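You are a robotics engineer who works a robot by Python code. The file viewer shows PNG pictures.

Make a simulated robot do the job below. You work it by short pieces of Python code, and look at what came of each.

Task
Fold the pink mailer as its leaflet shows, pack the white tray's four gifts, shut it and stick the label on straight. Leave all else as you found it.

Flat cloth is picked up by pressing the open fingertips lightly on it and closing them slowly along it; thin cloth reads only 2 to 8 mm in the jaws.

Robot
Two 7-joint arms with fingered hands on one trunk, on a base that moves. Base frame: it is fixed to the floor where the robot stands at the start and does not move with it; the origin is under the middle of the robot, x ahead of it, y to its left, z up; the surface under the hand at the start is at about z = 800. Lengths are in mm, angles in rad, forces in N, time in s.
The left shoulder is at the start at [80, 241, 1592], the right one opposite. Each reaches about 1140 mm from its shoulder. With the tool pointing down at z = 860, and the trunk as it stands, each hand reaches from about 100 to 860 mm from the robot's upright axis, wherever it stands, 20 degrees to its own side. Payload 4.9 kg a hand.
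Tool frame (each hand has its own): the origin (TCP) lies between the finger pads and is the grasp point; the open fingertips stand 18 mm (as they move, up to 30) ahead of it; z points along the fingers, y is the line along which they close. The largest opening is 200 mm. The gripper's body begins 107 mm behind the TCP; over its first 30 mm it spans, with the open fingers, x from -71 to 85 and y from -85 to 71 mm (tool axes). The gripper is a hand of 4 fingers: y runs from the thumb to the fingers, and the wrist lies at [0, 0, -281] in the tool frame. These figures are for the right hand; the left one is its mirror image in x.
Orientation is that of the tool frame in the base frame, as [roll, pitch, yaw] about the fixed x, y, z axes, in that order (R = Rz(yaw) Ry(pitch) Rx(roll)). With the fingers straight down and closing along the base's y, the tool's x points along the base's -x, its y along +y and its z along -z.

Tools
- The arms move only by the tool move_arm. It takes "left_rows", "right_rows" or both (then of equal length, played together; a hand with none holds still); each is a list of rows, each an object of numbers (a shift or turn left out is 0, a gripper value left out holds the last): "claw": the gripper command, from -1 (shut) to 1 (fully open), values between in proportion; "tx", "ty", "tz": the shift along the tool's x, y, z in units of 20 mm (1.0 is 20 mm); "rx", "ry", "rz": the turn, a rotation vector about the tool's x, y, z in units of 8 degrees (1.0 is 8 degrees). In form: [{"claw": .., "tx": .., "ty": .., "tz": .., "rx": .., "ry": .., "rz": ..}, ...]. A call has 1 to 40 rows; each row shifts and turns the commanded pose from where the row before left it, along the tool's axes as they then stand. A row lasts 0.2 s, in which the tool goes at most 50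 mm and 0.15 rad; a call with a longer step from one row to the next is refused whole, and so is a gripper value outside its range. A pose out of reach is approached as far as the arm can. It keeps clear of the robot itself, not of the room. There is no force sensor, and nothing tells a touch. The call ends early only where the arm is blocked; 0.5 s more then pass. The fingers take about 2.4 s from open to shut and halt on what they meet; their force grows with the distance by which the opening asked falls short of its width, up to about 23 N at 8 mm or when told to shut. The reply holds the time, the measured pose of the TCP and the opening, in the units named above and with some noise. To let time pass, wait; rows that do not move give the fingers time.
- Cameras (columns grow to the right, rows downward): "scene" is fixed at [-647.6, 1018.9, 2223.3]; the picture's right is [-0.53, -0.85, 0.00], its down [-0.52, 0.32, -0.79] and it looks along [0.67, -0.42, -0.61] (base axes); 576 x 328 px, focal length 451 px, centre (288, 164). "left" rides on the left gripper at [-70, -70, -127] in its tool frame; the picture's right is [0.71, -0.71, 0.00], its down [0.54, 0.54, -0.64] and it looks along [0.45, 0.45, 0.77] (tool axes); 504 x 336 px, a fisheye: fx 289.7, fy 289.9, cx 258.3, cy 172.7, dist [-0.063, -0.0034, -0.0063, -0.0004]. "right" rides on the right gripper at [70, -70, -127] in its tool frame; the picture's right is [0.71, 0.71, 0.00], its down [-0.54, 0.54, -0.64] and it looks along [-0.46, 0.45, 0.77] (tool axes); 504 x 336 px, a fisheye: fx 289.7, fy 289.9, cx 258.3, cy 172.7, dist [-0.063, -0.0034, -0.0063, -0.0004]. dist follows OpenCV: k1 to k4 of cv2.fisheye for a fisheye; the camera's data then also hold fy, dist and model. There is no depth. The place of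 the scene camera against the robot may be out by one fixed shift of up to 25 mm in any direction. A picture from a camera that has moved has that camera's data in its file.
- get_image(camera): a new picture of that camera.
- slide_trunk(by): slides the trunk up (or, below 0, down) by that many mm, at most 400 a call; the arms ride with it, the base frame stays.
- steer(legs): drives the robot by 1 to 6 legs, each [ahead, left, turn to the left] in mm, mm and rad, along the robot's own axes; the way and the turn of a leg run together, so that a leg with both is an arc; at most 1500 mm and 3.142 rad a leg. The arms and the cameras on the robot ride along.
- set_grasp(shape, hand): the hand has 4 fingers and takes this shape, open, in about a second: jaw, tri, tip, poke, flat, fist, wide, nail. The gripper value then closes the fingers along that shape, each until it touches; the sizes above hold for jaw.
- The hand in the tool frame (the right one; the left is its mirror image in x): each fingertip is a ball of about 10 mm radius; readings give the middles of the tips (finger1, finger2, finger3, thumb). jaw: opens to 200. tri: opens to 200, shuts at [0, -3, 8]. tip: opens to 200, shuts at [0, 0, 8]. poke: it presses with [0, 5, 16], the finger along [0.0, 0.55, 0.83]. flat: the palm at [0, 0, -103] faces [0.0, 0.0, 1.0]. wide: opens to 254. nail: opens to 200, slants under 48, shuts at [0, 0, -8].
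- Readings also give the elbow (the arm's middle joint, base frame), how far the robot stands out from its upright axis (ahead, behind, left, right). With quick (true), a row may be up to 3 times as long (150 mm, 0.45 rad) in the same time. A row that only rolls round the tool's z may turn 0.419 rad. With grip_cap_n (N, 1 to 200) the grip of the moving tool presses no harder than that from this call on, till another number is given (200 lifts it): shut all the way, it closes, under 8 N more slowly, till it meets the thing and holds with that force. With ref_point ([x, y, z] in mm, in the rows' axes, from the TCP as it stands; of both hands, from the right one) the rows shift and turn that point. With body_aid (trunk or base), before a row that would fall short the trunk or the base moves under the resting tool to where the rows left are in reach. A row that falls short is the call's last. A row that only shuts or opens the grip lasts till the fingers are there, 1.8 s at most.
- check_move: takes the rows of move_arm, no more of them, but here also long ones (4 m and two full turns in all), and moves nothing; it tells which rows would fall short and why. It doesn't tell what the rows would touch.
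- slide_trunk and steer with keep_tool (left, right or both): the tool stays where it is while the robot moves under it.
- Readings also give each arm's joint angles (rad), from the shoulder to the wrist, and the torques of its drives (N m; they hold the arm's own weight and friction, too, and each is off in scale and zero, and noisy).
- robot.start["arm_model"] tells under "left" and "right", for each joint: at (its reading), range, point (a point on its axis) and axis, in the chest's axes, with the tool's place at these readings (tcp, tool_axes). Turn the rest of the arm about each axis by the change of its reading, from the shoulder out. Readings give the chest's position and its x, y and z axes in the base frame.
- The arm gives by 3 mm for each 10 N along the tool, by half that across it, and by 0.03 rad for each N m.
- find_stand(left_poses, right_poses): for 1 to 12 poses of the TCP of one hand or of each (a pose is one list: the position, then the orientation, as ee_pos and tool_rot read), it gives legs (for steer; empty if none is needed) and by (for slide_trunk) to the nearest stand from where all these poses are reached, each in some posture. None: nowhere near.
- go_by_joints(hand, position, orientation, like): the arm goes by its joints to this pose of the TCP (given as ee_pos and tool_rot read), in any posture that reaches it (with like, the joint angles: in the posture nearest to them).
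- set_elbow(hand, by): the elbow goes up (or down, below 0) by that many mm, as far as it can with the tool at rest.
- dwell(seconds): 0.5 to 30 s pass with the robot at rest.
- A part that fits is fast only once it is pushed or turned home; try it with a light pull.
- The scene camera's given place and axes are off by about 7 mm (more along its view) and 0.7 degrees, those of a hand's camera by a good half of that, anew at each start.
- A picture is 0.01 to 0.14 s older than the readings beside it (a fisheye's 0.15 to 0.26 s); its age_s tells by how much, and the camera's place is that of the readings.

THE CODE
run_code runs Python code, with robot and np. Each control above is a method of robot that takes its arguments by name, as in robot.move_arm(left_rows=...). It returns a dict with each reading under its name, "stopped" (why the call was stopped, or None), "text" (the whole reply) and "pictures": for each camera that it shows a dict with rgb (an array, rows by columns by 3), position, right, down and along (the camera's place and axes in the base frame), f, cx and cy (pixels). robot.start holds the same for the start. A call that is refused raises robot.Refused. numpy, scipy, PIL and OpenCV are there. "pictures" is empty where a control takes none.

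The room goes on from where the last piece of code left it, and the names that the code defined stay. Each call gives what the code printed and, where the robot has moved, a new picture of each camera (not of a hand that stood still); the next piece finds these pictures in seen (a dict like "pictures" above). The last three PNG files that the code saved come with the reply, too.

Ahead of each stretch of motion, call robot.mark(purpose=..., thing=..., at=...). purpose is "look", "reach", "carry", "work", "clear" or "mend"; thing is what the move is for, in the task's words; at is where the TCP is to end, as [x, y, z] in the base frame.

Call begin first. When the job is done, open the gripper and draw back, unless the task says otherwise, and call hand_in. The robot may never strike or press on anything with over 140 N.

Request:
begin()

```text
The code runs in /workdir/runs/start0.
time: 0.0
left_ee_pos: [617.9, 415.4, 1027.1]
left_tool_rot: [-3.141, 0.0, 3.141]
left_grip_width: 199.9
left_shape: jaw
left_fingertips: [[-109.6, 0.5, 7.3], [-0.2, 110.1, 8.3], [109.3, 0.0, 7.8], [-0.4, -109.8, 8.3]]
left_joint angles: [0.244, 0.293, 0.087, 1.709, -0.026, -1.998, 1.232]
left_joint torques: [0.61, 22.82, -0.57, 13.29, 0.35, 0.04, 0.09]
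left_elbow: [241.4, 285.6, 1175.3]
right_ee_pos: [671.9, -198.4, 992.5]
right_tool_rot: [-3.141, -0.002, -3.141]
right_grip_width: 200.0
right_shape: jaw
right_fingertips: [[109.1, 0.4, 7.8], [-0.2, 110.7, 8.0], [-109.2, 0.0, 7.7], [0.3, -109.7, 7.9]]
right_joint angles: [0.061, 0.335, -0.173, 1.566, 0.059, -1.894, -1.449]
right_joint torques: [0.18, 24.11, 4.79, 15.02, -0.06, -0.04, -0.45]
right_elbow: [267.2, -246.8, 1181.5]
trunk travel left (down, up): [-610.0, 230.0]
robot x, y, heading: [5.3, 1.6, 0.005]
stands out: [792.0, 300.0, 536.0, 323.0]
chest position: [6.4, 1.0, 1592.6]
chest axes: [[1.0, 0.0, -0.004], [0.0, 1.0, -0.0006], [0.004, 0.0006, 1.0]]
at 0 s; pictures: scene, right, left
```

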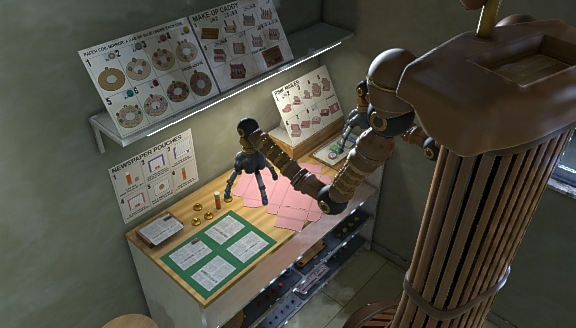

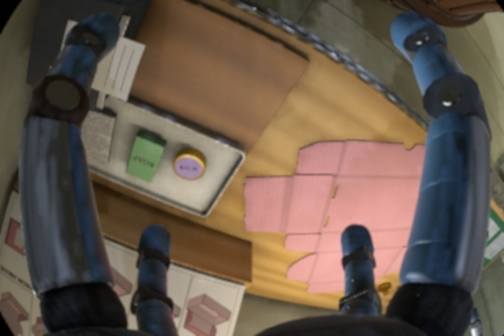

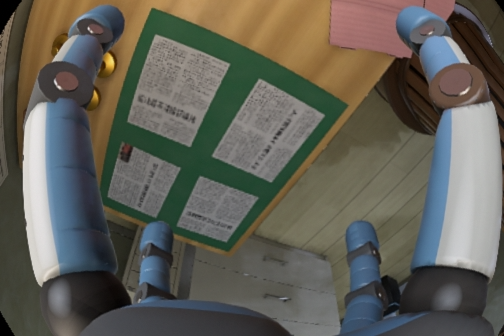

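```python
import numpy as np, cv2, json, os
from PIL import Image
print(robot.start.keys())
for k,v in robot.start.items():
    if k not in('pictures','text'): print(k, v)
P=robot.start['pictures']
for c in P:
    print(c,{k:v for k,v in P[c].items() if k!='rgb'})
def up(img,name,box=None,s=3):
    a=img if box is None else img[box[1]:box[3],box[0]:box[2]]
    Image.fromarray(np.ascontiguousarray(a)).resize((int(a.shape[1]*s),int(a.shape[0]*s)),Image.LANCZOS).save(name)
up(P['scene']['rgb'],'a.png',(200,40,400,250),6)
up(P['right']['rgb'],'b.png',None,3)
up(P['left']['rgb'],'c.png',None,3)
print(os.listdir('.'))
```

```text
dict_keys(['stopped', 'text', 'time', 'left_ee_pos', 'left_tool_rot', 'left_grip_width', 'left_shape', 'left_fingertips', 'left_joint angles', 'left_joint torques', 'left_elbow', 'right_ee_pos', 'right_tool_rot', 'right_grip_width', 'right_shape', 'right_fingertips', 'right_joint angles', 'right_joint torques', 'right_elbow', 'trunk travel left (down, up)', 'robot x, y, heading', 'stands out', 'chest position', 'chest axes', 'pictures', 'arm_model'])
stopped None
time 0.0
left_ee_pos [617.9, 415.4, 1027.1]
left_tool_rot [-3.141, 0.0, 3.141]
left_grip_width 199.9
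left_shape jaw
left_fingertips [[-109.6, 0.5, 7.3], [-0.2, 110.1, 8.3], [109.3, 0.0, 7.8], [-0.4, -109.8, 8.3]]
left_joint angles [0.244, 0.293, 0.087, 1.709, -0.026, -1.998, 1.232]
left_joint torques [0.61, 22.82, -0.57, 13.29, 0.35, 0.04, 0.09]
left_elbow [241.4, 285.6, 1175.3]
right_ee_pos [671.9, -198.4, 992.5]
right_tool_rot [-3.141, -0.002, -3.141]
right_grip_width 200.0
right_shape jaw
right_fingertips [[109.1, 0.4, 7.8], [-0.2, 110.7, 8.0], [-109.2, 0.0, 7.7], [0.3, -109.7, 7.9]]
right_joint angles [0.061, 0.335, -0.173, 1.566, 0.059, -1.894, -1.449]
right_joint torques [0.18, 24.11, 4.79, 15.02, -0.06, -0.04, -0.45]
right_elbow [267.2, -246.8, 1181.5]
trunk travel left (down, up) [-610.0, 230.0]
robot x, y, heading [5.3, 1.6, 0.005]
stands out [792.0, 300.0, 536.0, 323.0]
chest position [6.4, 1.0, 1592.6]
chest axes [[1.0, 0.0, -0.004], [0.0, 1.0, -0.0006], [0.004, 0.0006, 1.0]]
arm_model {'left': {'at': [0.24417, 0.29287, 0.08692, 1.70903, -0.02653, -1.9977, 1.23238], 'range': [[-1.8675, 1.8675], [-1.15192, 2.16421], [-2.56563, 2.56563], [0.03491, 2.56563], [-2.86234, 2.86234], [-2.00713, 2.00713], [-3.00197, 3.00197]], 'point': [[73.1, 240.0, 110.9], [73.6, 240.0, 0.6], [111.7, 249.5, -127.7], [237.9, 284.5, -415.0], [367.8, 329.1, -397.0], [608.0, 413.8, -279.0], [608.5, 413.8, -349.0]], 'axis': [[-0.004, -0.0006, 1.0], [0.2417, -0.9704, 0.0004], [-0.2839, -0.0703, 0.9563], [0.3213, -0.9466, 0.0258], [-0.8557, -0.3019, -0.4203], [0.332, -0.9433, 0.0018], [-0.007, -0.0006, 1.0]], 'slides': [False, False, False, False, False, False, False], 'tcp': [609.9, 414.0, -559.8], 'tool_axes': [[-1.0, 0.0, -0.007], [0.0, 1.0, 0.0006], [0.007, 0.0006, -1.0]]}, 'right': {'at': [0.06021, 0.33545, -0.17349, 1.56556, 0.05952, -1.89298, -1.44793], 'range': [[-1.8675, 1.8675],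 [-1.15192, 2.16421], [-2.56563, 2.56563], [0.03491, 2.56563], [-2.86234, 2.86234], [-2.00713, 2.00713], [-3.00197, 3.00197]], 'point': [[73.1, -241.9, 110.6], [73.6, -241.8, 0.3], [118.2, -244.4, -126.2], [261.1, -245.7, -407.8], [398.7, -231.2, -404.2], [662.3, -198.6, -313.5], [662.8, -198.6, -383.5]], 'axis': [[0.004, 0.0006, -1.0], [-0.0602, -0.9982, -0.0008], [0.3324, -0.0193, -0.9429], [0.1031, -0.9931, 0.0567], [0.9392, 0.116, 0.3232], [0.1224, -0.9925, 0.0004], [0.007, 0.0005, -1.0]], 'slides': [False, False, False, False, False, False, False], 'tcp': [664.3, -198.5, -594.2], 'tool_axes': [[-1.0, 0.0001, -0.007], [0.0001, 1.0, 0.0005], [0.007, 0.0005, -1.0]]}}
scene {'position': array([-647.6, 1018.9, 2223.3]), 'right': array([-0.5279, -0.8493,  0.    ]), 'down': array([-0.5171,  0.3214, -0.7933]), 'along': array([ 0.6738, -0.4188, -0.6088]), 'f': 450.6, 'cx': 288.0, 'cy': 164.0, 'age_s': 0.113}
right {'position': array([ 602.2, -266.4, 1119. ]), 'right': array([-7.071e-01,  7.071e-01, -1.000e-04]), 'down': array([0.5419, 0.5419, 0.6424]), 'along': array([ 0.4543,  0.4542, -0.7664]), 'f': 289.7, 'cx': 258.3, 'cy': 172.7, 'fy': 289.9, 'dist': array([-0.063 , -0.0034, -0.0063, -0.0004]), 'model': 'fisheye', 'age_s': 0.236}
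left {'position': array([ 687.8,  345.5, 1153.5]), 'right': array([-0.708 , -0.7062,  0.0012]), 'down': array([-0.5399,  0.5424,  0.6437]), 'along': array([-0.4552,  0.455 , -0.7653]), 'f': 289.7, 'cx': 258.3, 'cy': 172.7, 'fy': 289.9, 'dist': array([-0.063 , -0.0034, -0.0063, -0.0004]), 'model': 'fisheye', 'age_s': 0.227}
['now.json', '.link', '.new', 'a.png', '.mark', 'c.png', '.shown', 'printed.txt', 'pics', 'b.png']
at 0 s; pictures: a.png, b.png, c.png
```

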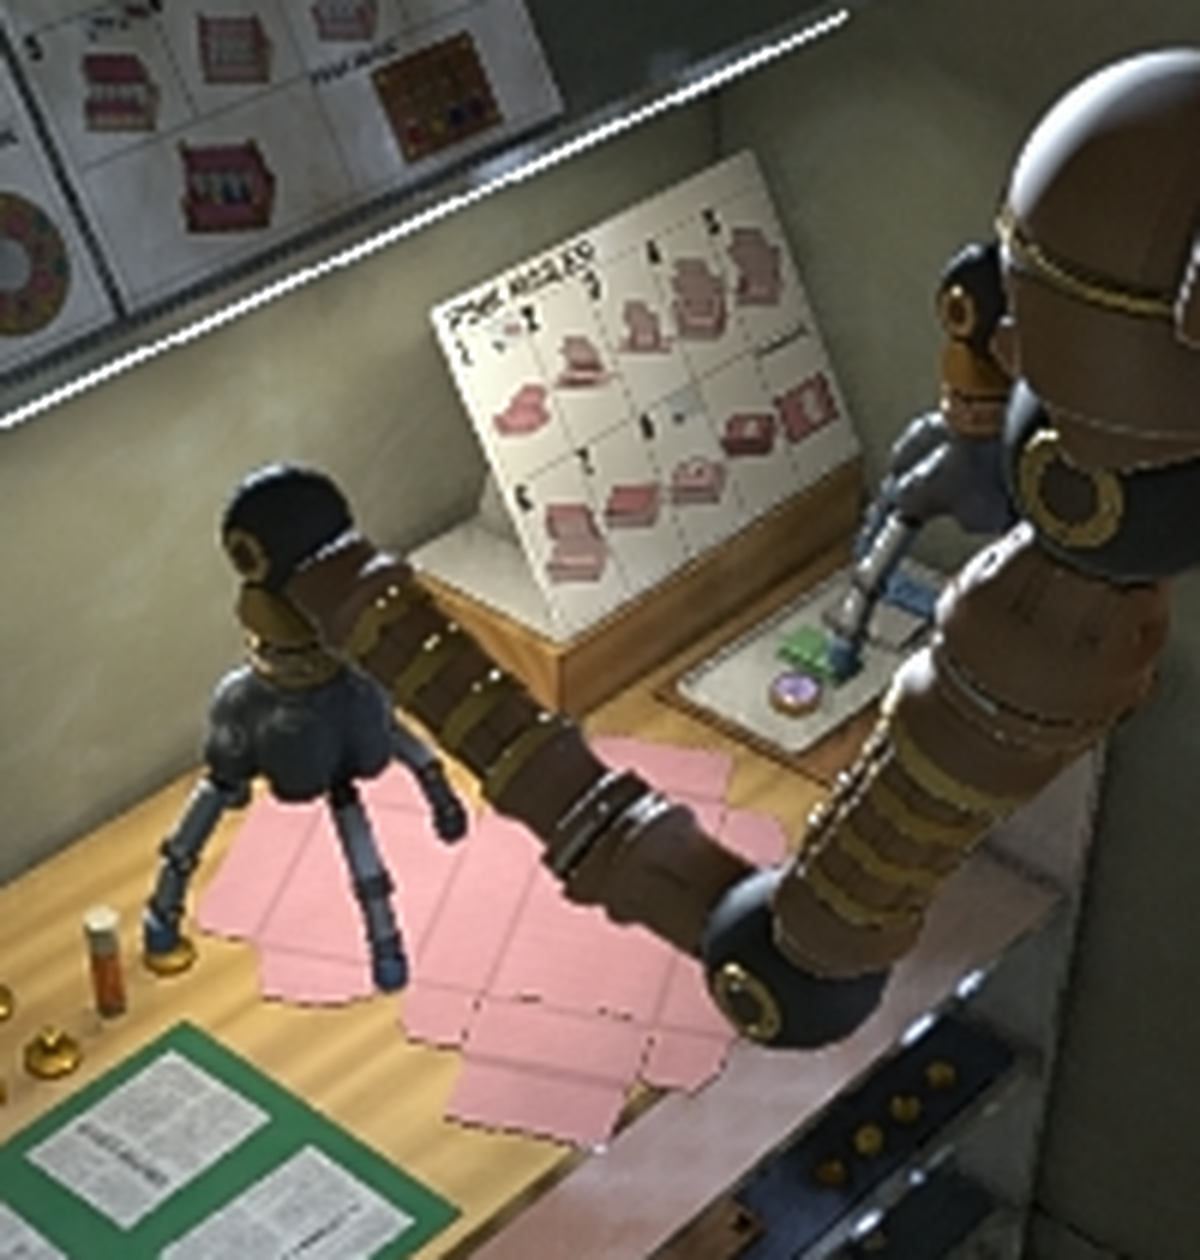

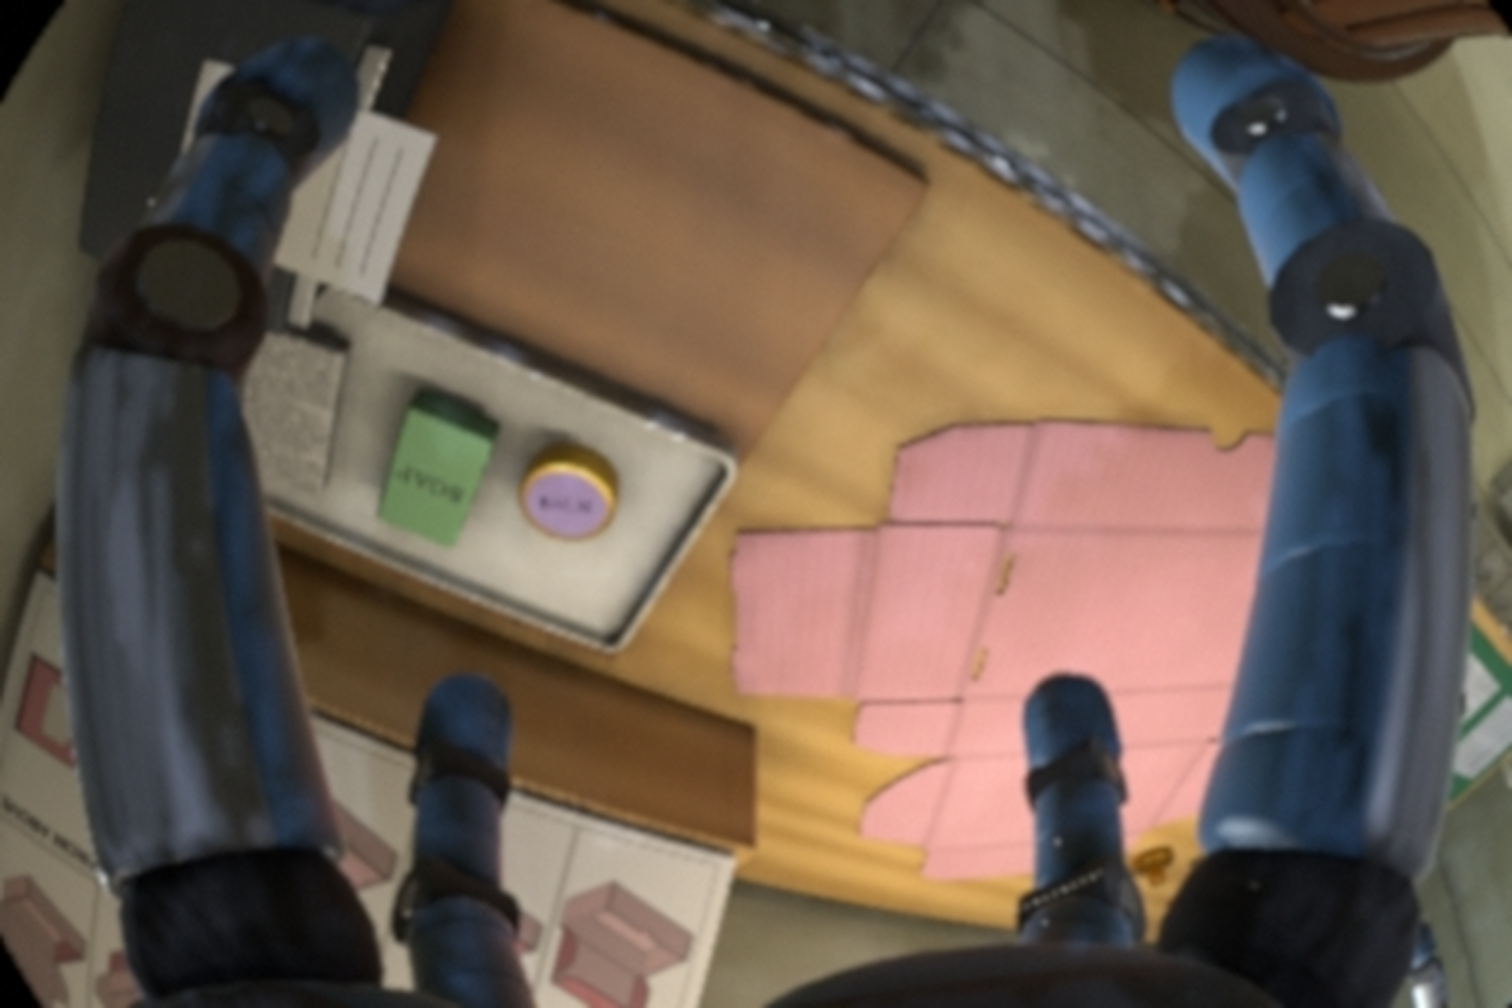

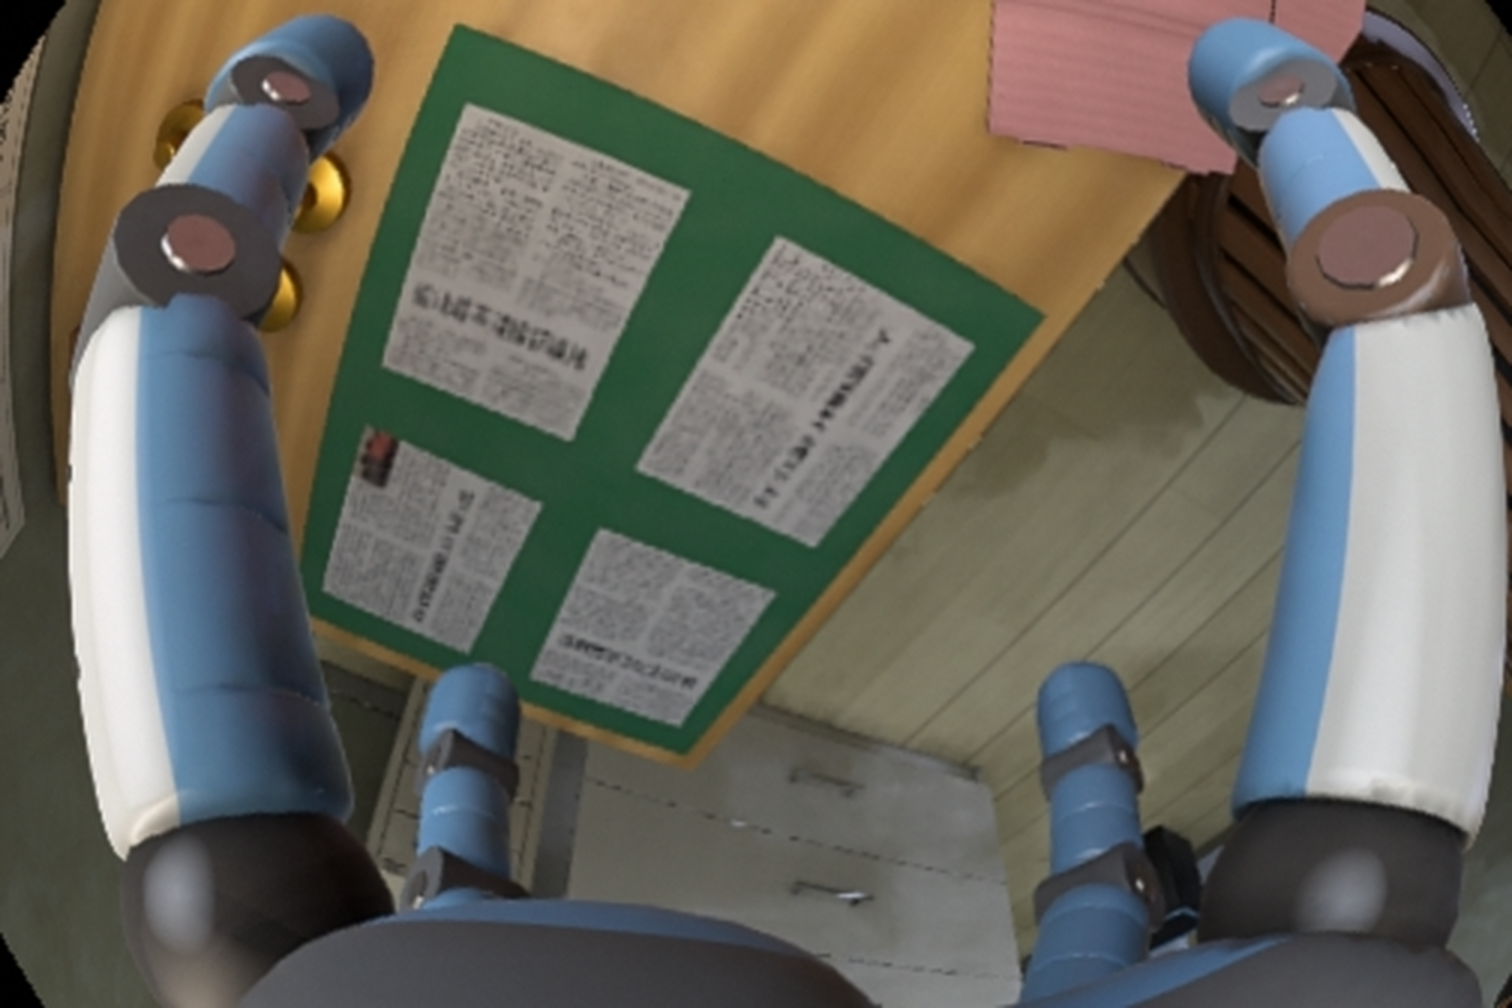

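```python
from scipy.spatial.transform import Rotation as Rot
def cam_R(c): return np.array([c['right'],c['down'],c['along']],float)
def proj(c,X):
    X=np.asarray(X,float); sh=X.shape[:-1]
    p=(X.reshape(-1,3)-np.asarray(c['position']))@cam_R(c).T
    if 'dist' in c:
        r=np.hypot(p[:,0],p[:,1]); th=np.arctan2(r,p[:,2]); k=c['dist']
        td=th*(1+k[0]*th**2+k[1]*th**4+k[2]*th**6+k[3]*th**8)
        s=td/np.maximum(r,1e-9)
        u=c['f']*p[:,0]*s+c['cx']; v=c['fy']*p[:,1]*s+c['cy']
        u[th>1.35]=-1e4
    else:
        u=c['f']*p[:,0]/p[:,2]+c['cx']; v=c['f']*p[:,1]/p[:,2]+c['cy']
    return np.stack([u,v],-1).reshape(sh+(2,))
def ray(c,u,v):
    if 'dist' in c:
        x=(u-c['cx'])/c['f']; y=(v-c['cy'])/c['fy']; td=np.hypot(x,y); k=c['dist']; th=td
        for i in range(30):
            f=th*(1+k[0]*th**2+k[1]*th**4+k[2]*th**6+k[3]*th**8)-td
            d=1+3*k[0]*th**2+5*k[1]*th**4+7*k[2]*th**6+9*k[3]*th**8
            th-=f/d
        d=np.array([np.sin(th)*x/max(td,1e-9),np.sin(th)*y/max(td,1e-9),np.cos(th)])
    else:
        d=np.array([(u-c['cx'])/c['f'],(v-c['cy'])/c['f'],1.]); d/=np.linalg.norm(d)
    return cam_R(c).T@d
def hit(c,u,v,z=800):
    d=ray(c,u,v); p=np.asarray(c['position'],float); return p+d*(z-p[2])/d[2]
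def tri(obs):
    A=np.zeros((3,3));b=np.zeros(3)
    for c,u,v in obs:
        d=ray(c,u,v);M=np.eye(3)-np.outer(d,d);A+=M;b+=M@np.asarray(c['position'],float)
    X=np.linalg.solve(A,b)
    return X,[float(np.linalg.norm(np.cross(ray(c,u,v),X-np.asarray(c['position'])))) for c,u,v in obs]
def grab(cam,n=1):
    ims=[];c=None;ps=[]
    for i in range(n):
        r=robot.get_image(camera=cam); c=dict(r['pictures'][cam]); ims.append(c['rgb'].astype(np.float32)); ps.append([c['position'],c['right'],c['down'],c['along']])
    c['rgb']=np.clip(np.mean(ims,0),0,255).astype(np.uint8)
    m=np.mean(ps,0); c['position'],c['right'],c['down'],c['along']=m
    return c
def ortho(c,xr,yr,z=800,s=2,name=None,grid=50):
    xs=np.arange(xr[1],xr[0],-1/s); ys=np.arange(yr[1],yr[0],-1/s)
    X,Y=np.meshgrid(xs,ys,indexing='ij')
    uv=proj(c,np.stack([X,Y,np.full_like(X,z)],-1)).astype(np.float32)
    im=cv2.remap(c['rgb'],uv[...,0],uv[...,1],cv2.INTER_CUBIC)
    im=np.ascontiguousarray(im)
    if grid:
        for x in range(int(np.ceil(xr[0]/grid)*grid),int(xr[1])+1,grid):
            r=int((xr[1]-x)*s); cv2.putText(im,str(x),(2,r),0,0.45,(255,255,0),1)
            for y in range(int(np.ceil(yr[0]/grid)*grid),int(yr[1])+1,grid):
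                cc=int((yr[1]-y)*s); cv2.drawMarker(im,(cc,r),(0,255,255),cv2.MARKER_CROSS,7,1)
        for y in range(int(np.ceil(yr[0]/grid)*grid),int(yr[1])+1,grid):
            cv2.putText(im,str(y),(int((yr[1]-y)*s)-10,12),0,0.45,(255,255,0),1)
    if name: Image.fromarray(im).save(name)
    return im
S0=grab('scene',8); R0=grab('right',6); L0=grab('left',6)
ortho(S0,(300,1050),(-600,500),800,1.4,'a.png');ortho(R0,(300,1050),(-600,500),800,1.4,'b.png');ortho(L0,(300,1050),(-200,900),800,1.4,'c.png')
print(robot.get_image(camera='scene')['text'])
```

```text
taken
at 0 s; pictures: a.png, b.png, c.png
```

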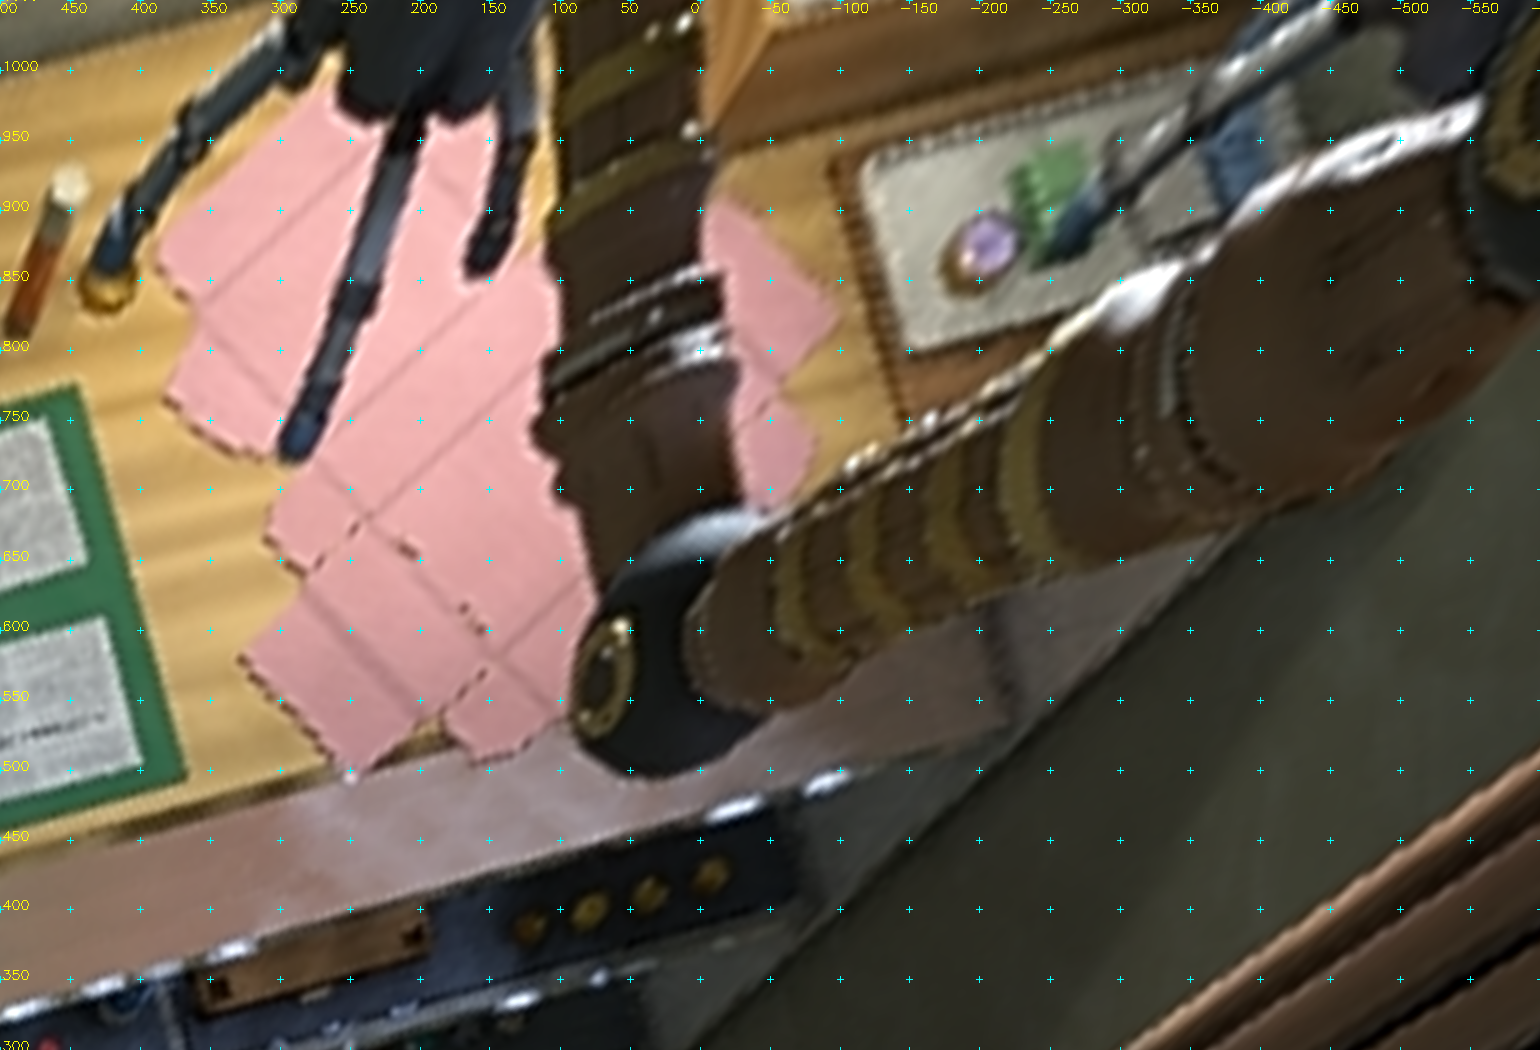

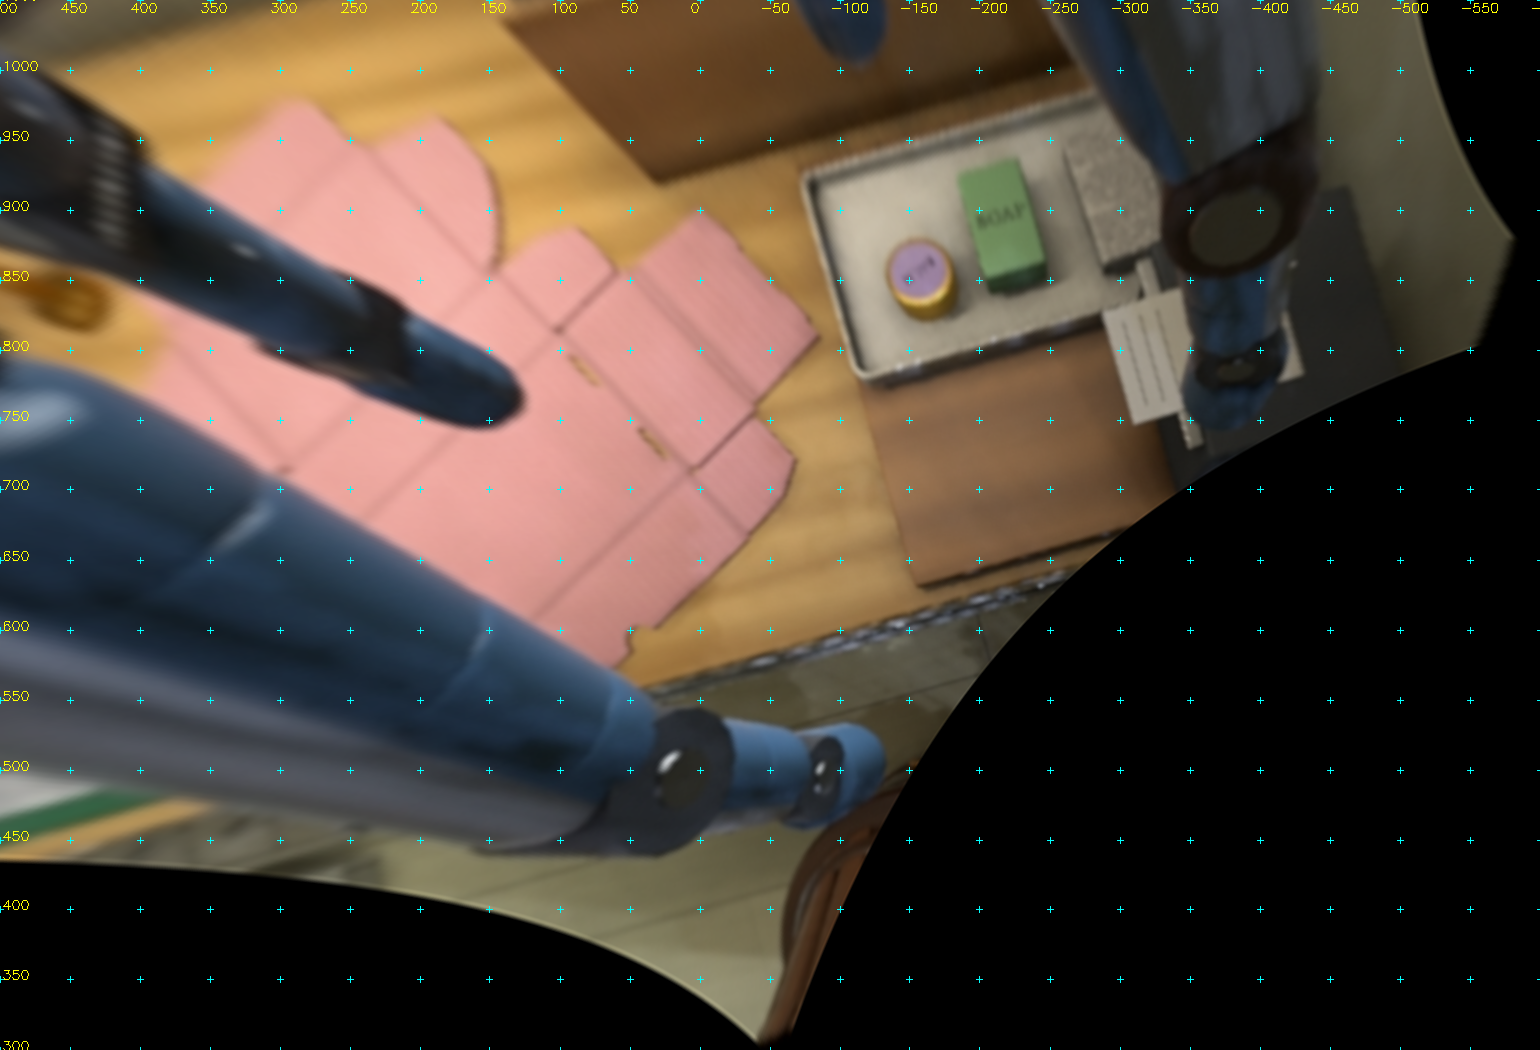

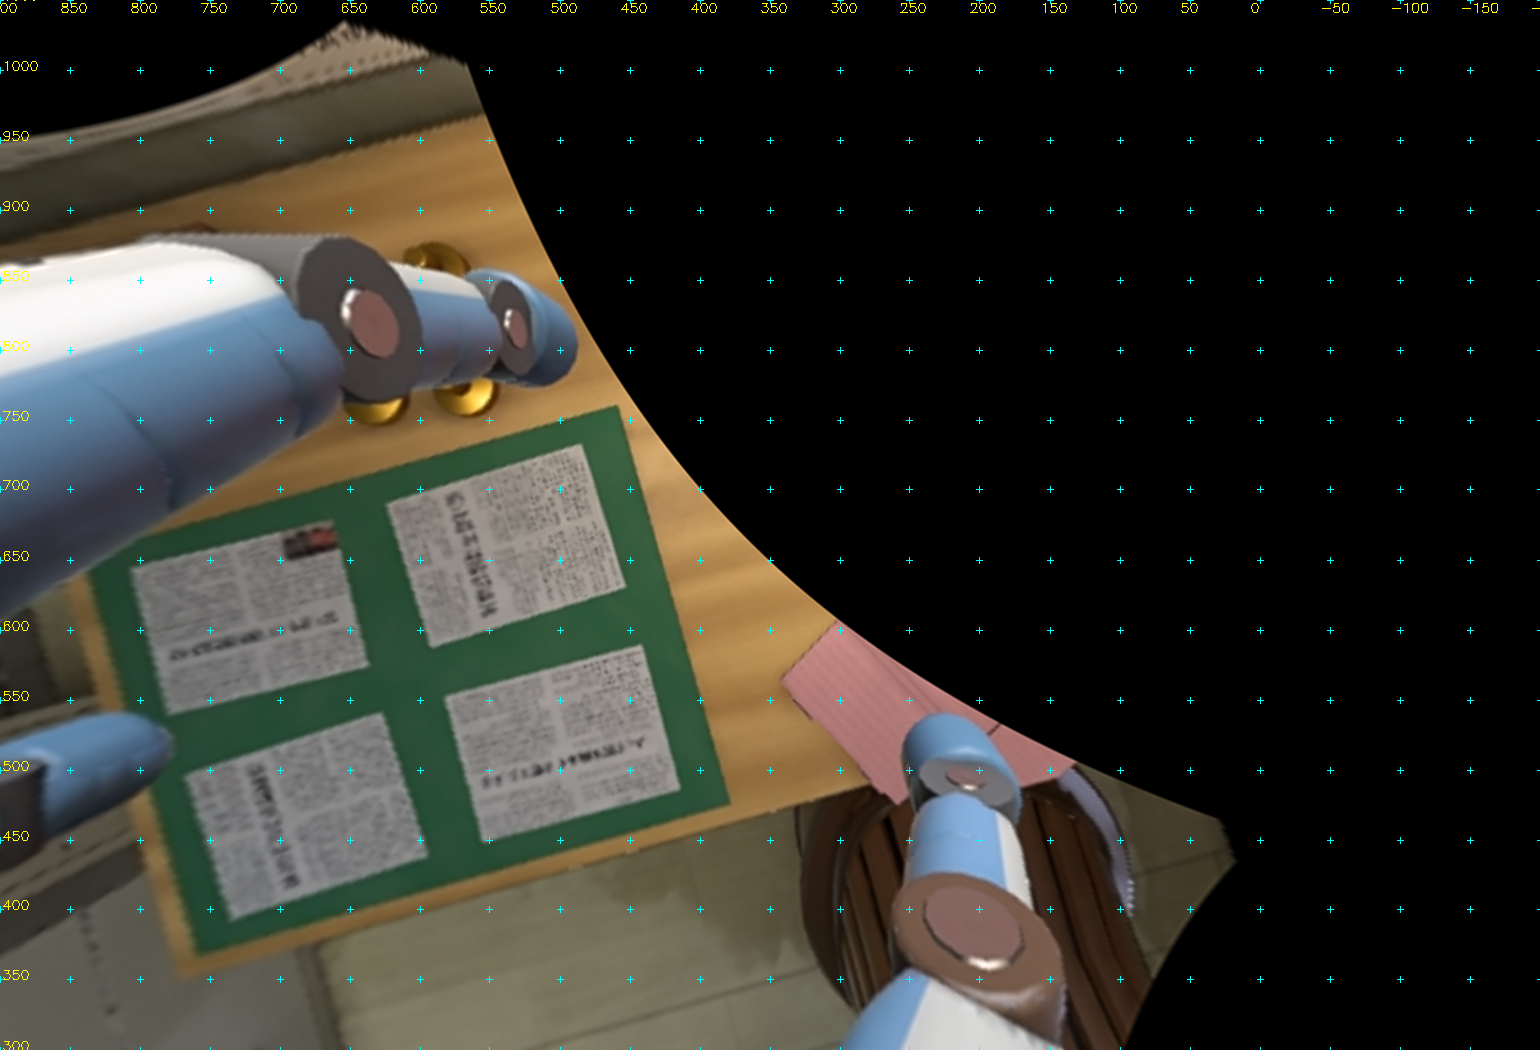

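```python
import time
S0=grab('scene',20)
src=np.float32([[200+432/6,40+312/6],[200+750/6,40+150/6],[200+862/6,40+452/6],[200+560/6,40+642/6]])-0.5
H=cv2.getPerspectiveTransform(np.float32([[0,0],[1400,0],[1400,950],[0,950]]),src)
im=cv2.warpPerspective(S0['rgb'],H,(1400,950),flags=cv2.INTER_LANCZOS4|cv2.WARP_INVERSE_MAP)
Image.fromarray(im).save('a.png')
up(S0['rgb'],'b.png',None,2.7)
up(R0['rgb'],'c.png',(230,120,440,310),7)
print([m for m in dir(robot) if not m.startswith('_')])
```

```text
['Refused', 'start']
at 0 s; pictures: a.png, b.png, c.png
```

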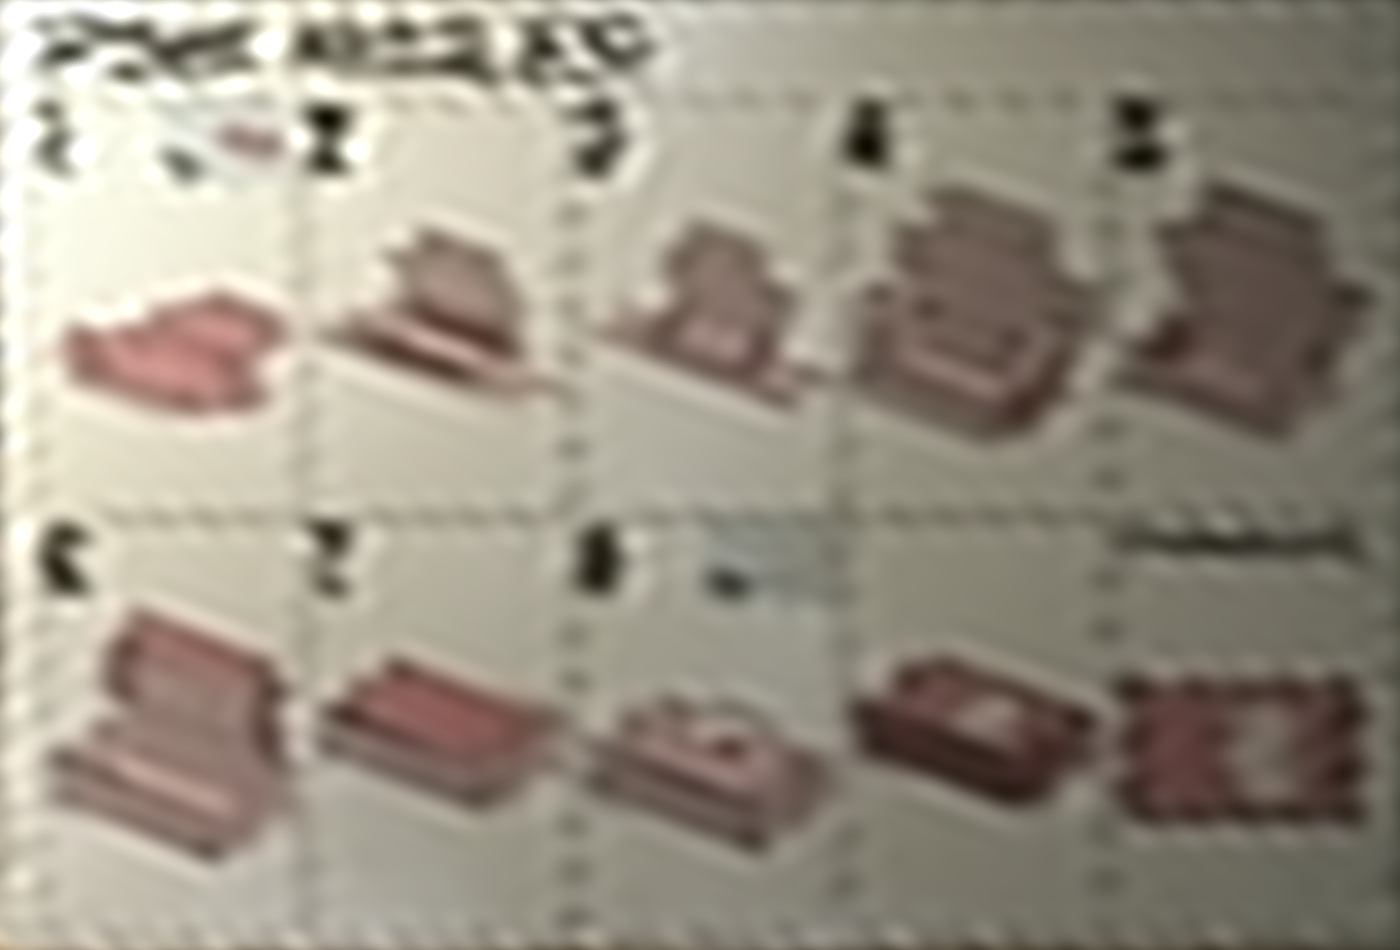

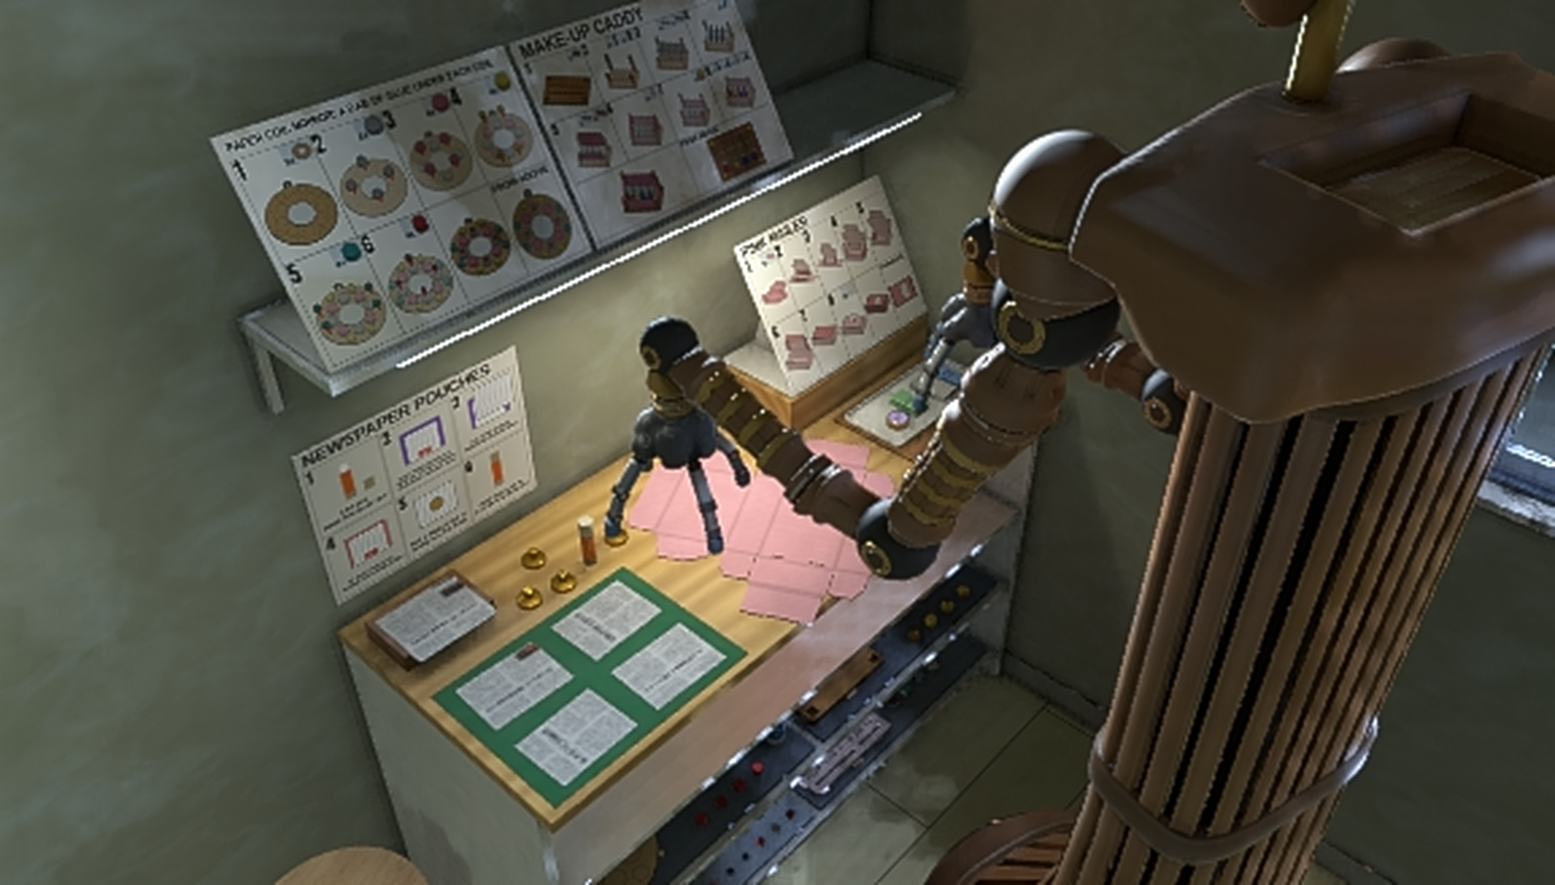

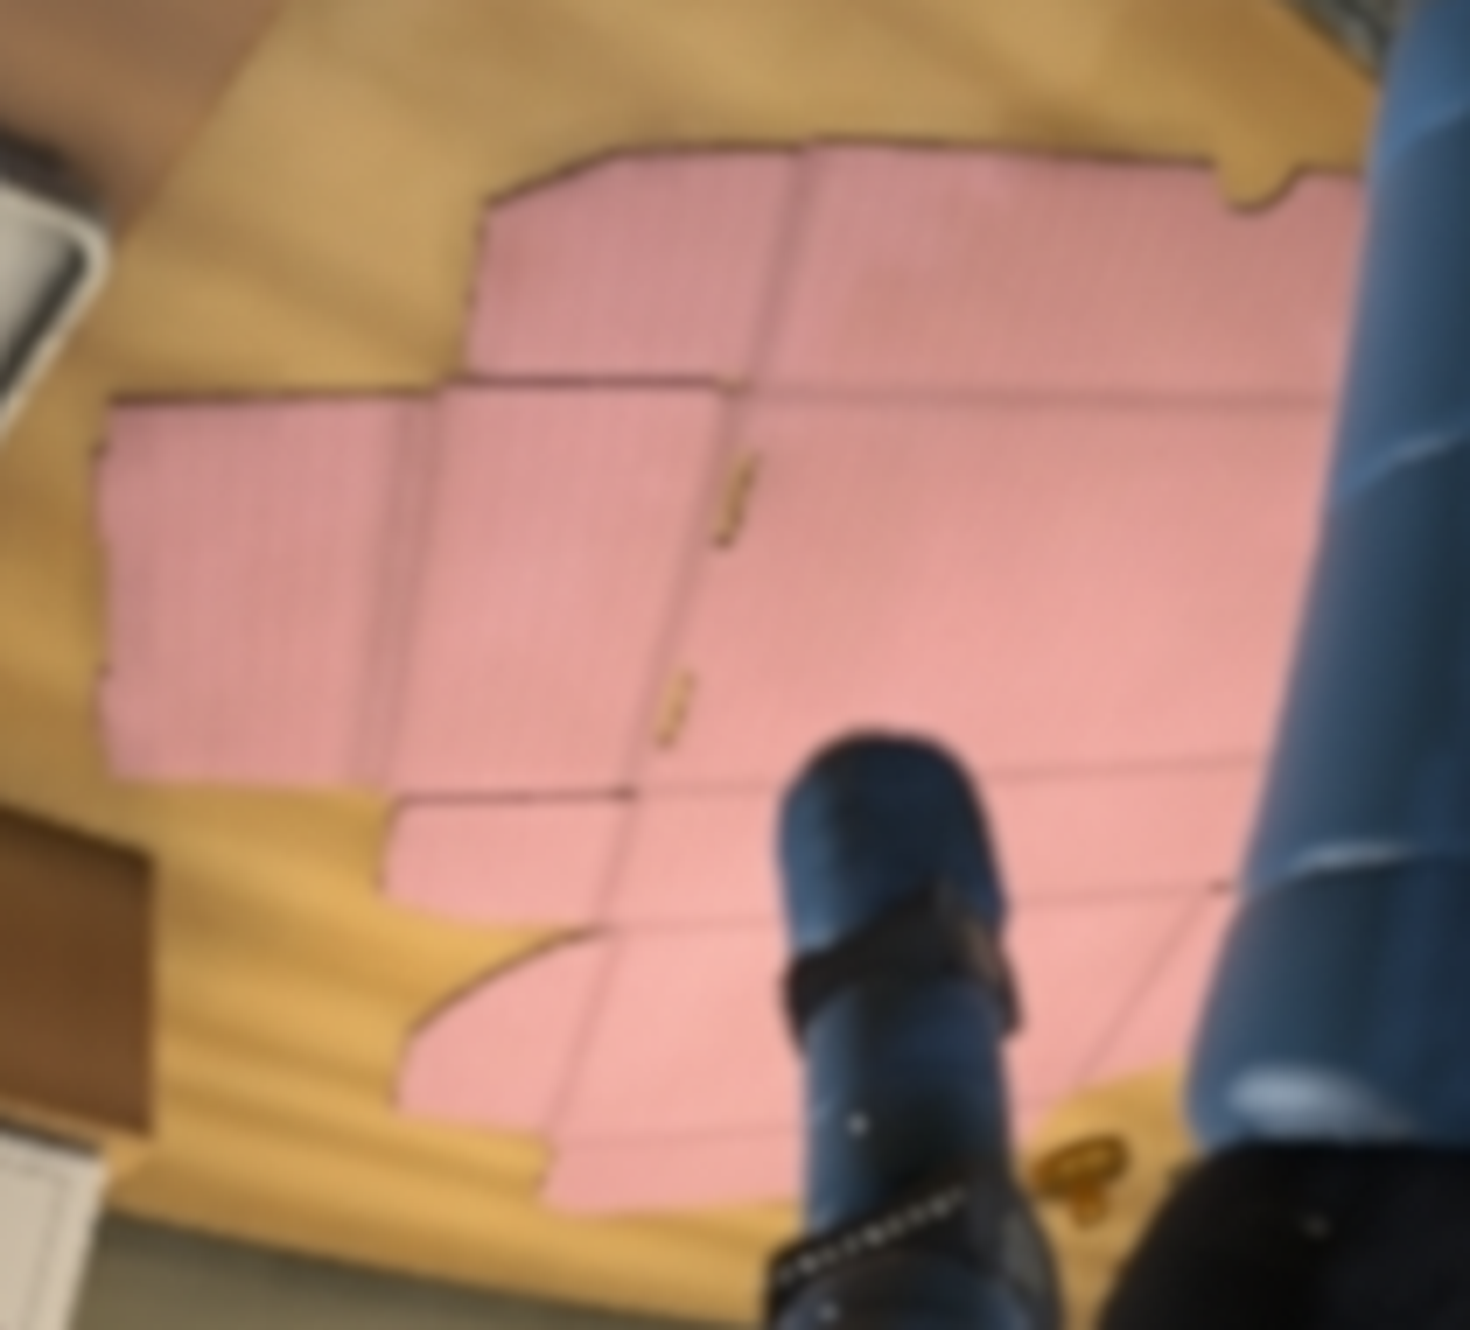

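```python
def hitplane(c,u,v,n,d0):
    d=ray(c,u,v); p=np.asarray(c['position'],float); n=np.asarray(n,float); return p+d*(d0-n@p)/(n@d)
n=np.array([np.cos(np.radians(15)),np.sin(np.radians(15)),0])
for nm,(u,v) in dict(tabBL=(338,632),tabFL=(555,828),tabFR=(1035,440)).items():
    X=hit(S0,u/2.7,v/2.7); print(nm,X.round(),(X@n).round())
sb=hitplane(S0,240/2.7,318/2.7,n,1085); print('shelf back',sb)
for u,v in[(332,388),(958,90),(868,60)]:
    X=hit(S0,u/2.7,v/2.7,sb[2]); print(X.round(),X@n)
print('blocktop',tri([(R0,755/3,847/3),(S0,200+560/6,40+645/6)]))
print('floor corner',hit(S0,1003/2.7,655/2.7,0),hit(S0,1100/2.7,712/2.7,0),hit(S0,1400/2.7,875/2.7,0))
# motion helpers
last=robot.start
def Rm(rpy): return Rot.from_euler('xyz',rpy).as_matrix()
CMD={h:[np.array(last[h+'_ee_pos'],float),Rm(last[h+'_tool_rot'])] for h in('left','right')}
def meas(h,r=None):
    r=r or last; return np.array(r[h+'_ee_pos'],float),Rm(r[h+'_tool_rot'])
def rowof(p0,R0_,p1,R1_):
    t=R0_.T@(p1-p0)/20; w=Rot.from_matrix(R0_.T@R1_).as_rotvec()/np.radians(8)
    return dict(tx=float(t[0]),ty=float(t[1]),tz=float(t[2]),rx=float(w[0]),ry=float(w[1]),rz=float(w[2]))
def seg(p0,Ra,p1,Rb,step=40,astep=0.13,n=None):
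    w=Rot.from_matrix(Ra.T@Rb).as_rotvec()
    if n is None: n=max(1,int(np.ceil(max(np.linalg.norm(p1-p0)/step,np.linalg.norm(w)/astep))))
    return [(p0+(p1-p0)*i/n, Ra@Rot.from_rotvec(w*i/n).as_matrix()) for i in range(1,n+1)]
def torows(h,poses):
    p,R=CMD[h]; rows=[]
    for q in poses:
        r=rowof(p,R,q[0],q[1]); p,R=q[0],q[1]
        if len(q)>2 and q[2] is not None: r['claw']=float(q[2])
        rows.append(r)
    return rows
def Rz(d): return Rot.from_euler('z',d,degrees=True).as_matrix()
def Ry(d): return Rot.from_euler('y',d,degrees=True).as_matrix()
def Rx(d): return Rot.from_euler('x',d,degrees=True).as_matrix()
DOWN=np.diag([-1.,1,-1])
Rl=Rz(8)@Ry(-38)@Rz(-45)@DOWN
cp=np.array([790,-215,1135.]); pl=cp-Rl@np.array([70,-70,-127])
print(pl,Rl@np.array([-.46,.45,.77]),'wrist',pl+Rl@[0,0,-281],[ (pl+Rl@t).round() for t in last['right_fingertips']])
print(robot.check_move(right_rows=torows('right',seg(*CMD['right'],pl,Rl)))['text'])
```

```text
tabBL [877. 898. 800.] 1079.0
tabFL [356. 751. 800.] 539.0
tabFR [ 673. -386.  800.] 550.0
shelf back [ 882.92916925  896.98156699 1382.52574313]
[ 659.  840. 1383.] 853.6627595052897
[1007. -397. 1383.] 870.1007862447813
[1219. -346. 1383.] 1087.5754973585165
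blocktop (array([907.02981965,  18.89694329, 902.00576558]), [6.418068812634347, 6.417417863532349])
floor corner [ 797.98657164 -528.70292979    0.        ] [ 541.50379335 -604.62770377    0.        ] [ -98.30542434 -826.1833515     0.        ]
[ 944.67798293 -193.26142717 1095.87001087] [ 0.97255431  0.12954304 -0.21061033] wrist [ 773.36074098 -217.33849535 1317.30103263] [array([ 879., -124., 1042.]), array([1000., -107., 1138.]), array([1020., -261., 1137.]), array([ 900., -278., 1042.])]
every row is in reach
right fingertips at the last pose, as now bent (base frame): [[878.0, -124.0, 1043.0], [998.0, -108.0, 1139.0], [1019.0, -260.0, 1139.0], [899.0, -278.0, 1043.0]]
at 0 s; pictures: scene
```

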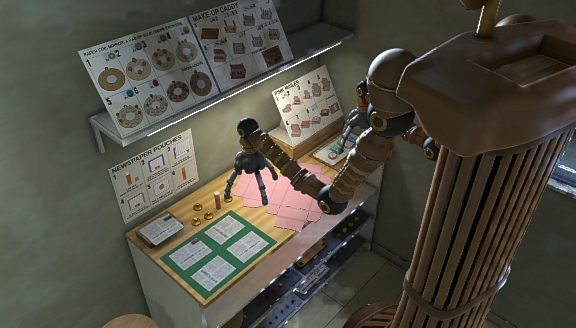

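```python
m=np.array([-n[1],n[0],0])
BL=hit(S0,200+560/6,40+642/6,902);BR=hit(S0,200+862/6,40+452/6,902)
TL=hitplane(S0,200+432/6,40+312/6,m,BL@m);TR=hitplane(S0,200+750/6,40+150/6,m,BR@m)
for X in(BL,BR,TL,TR):print(X.round(),(X@n).round(),(X@m).round())
C=(BL+BR+TL+TR)/4+[-10,13,0]; N=np.cross(BR-BL,TL-BL);N/=np.linalg.norm(N);print(C,N)
for tilt,dist in[(15,300),(20,290),(10,300)]:
    Rl=Rz(15)@Ry(-tilt)@Rz(-45)@DOWN
    al=Rl@np.array([-.455,.455,.766]); cp=C-al*dist; pl=cp-Rl@np.array([70,-70,-127])
    print(tilt,al.round(2),cp.round(),pl.round(),'wrist',(pl+Rl@[0,0,-281]).round(),[ round((pl+Rl@t-C)@N) for t in last['right_fingertips']])
    print(robot.check_move(right_rows=torows('right',seg(*CMD['right'],pl,Rl)))['text'])
```

```text
[921.  12. 902.] 892.0 -226.0
[1031. -392.  902.] 894.0 -645.0
[1060.   50. 1161.] 1037.0 -226.0
[1177. -352. 1158.] 1046.0 -645.0
[1037.08400732 -157.48065105 1030.79799811] [-0.84336368 -0.22961779  0.48581207]
15 [ 0.79  0.21 -0.57] [ 800. -221. 1203.] [ 924. -188. 1106.] wrist [ 853. -207. 1377.] [189, 77, 79, 190]
every row is in reach
right fingertips at the last pose, as now bent (base frame): [[833.0, -132.0, 1079.0], [977.0, -93.0, 1119.0], [1017.0, -242.0, 1119.0], [872.0, -282.0, 1079.0]]
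20 [ 0.84  0.22 -0.5 ] [ 794. -223. 1176.] [ 926. -187. 1090.] wrist [ 833. -212. 1354.] [173, 72, 73, 175]
every row is in reach
right fingertips at the last pose, as now bent (base frame): [[838.0, -130.0, 1058.0], [978.0, -93.0, 1111.0], [1018.0, -242.0, 1111.0], [877.0, -280.0, 1057.0]]
10 [ 0.74  0.2  -0.64] [ 815. -217. 1224.] [ 930. -186. 1116.] wrist [ 883. -199. 1392.] [192, 72, 73, 193]
every row is in reach
right fingertips at the last pose, as now bent (base frame): [[838.0, -131.0, 1096.0], [984.0, -91.0, 1123.0], [1024.0, -240.0, 1123.0], [877.0, -280.0, 1095.0]]
at 0 s; pictures: scene
```

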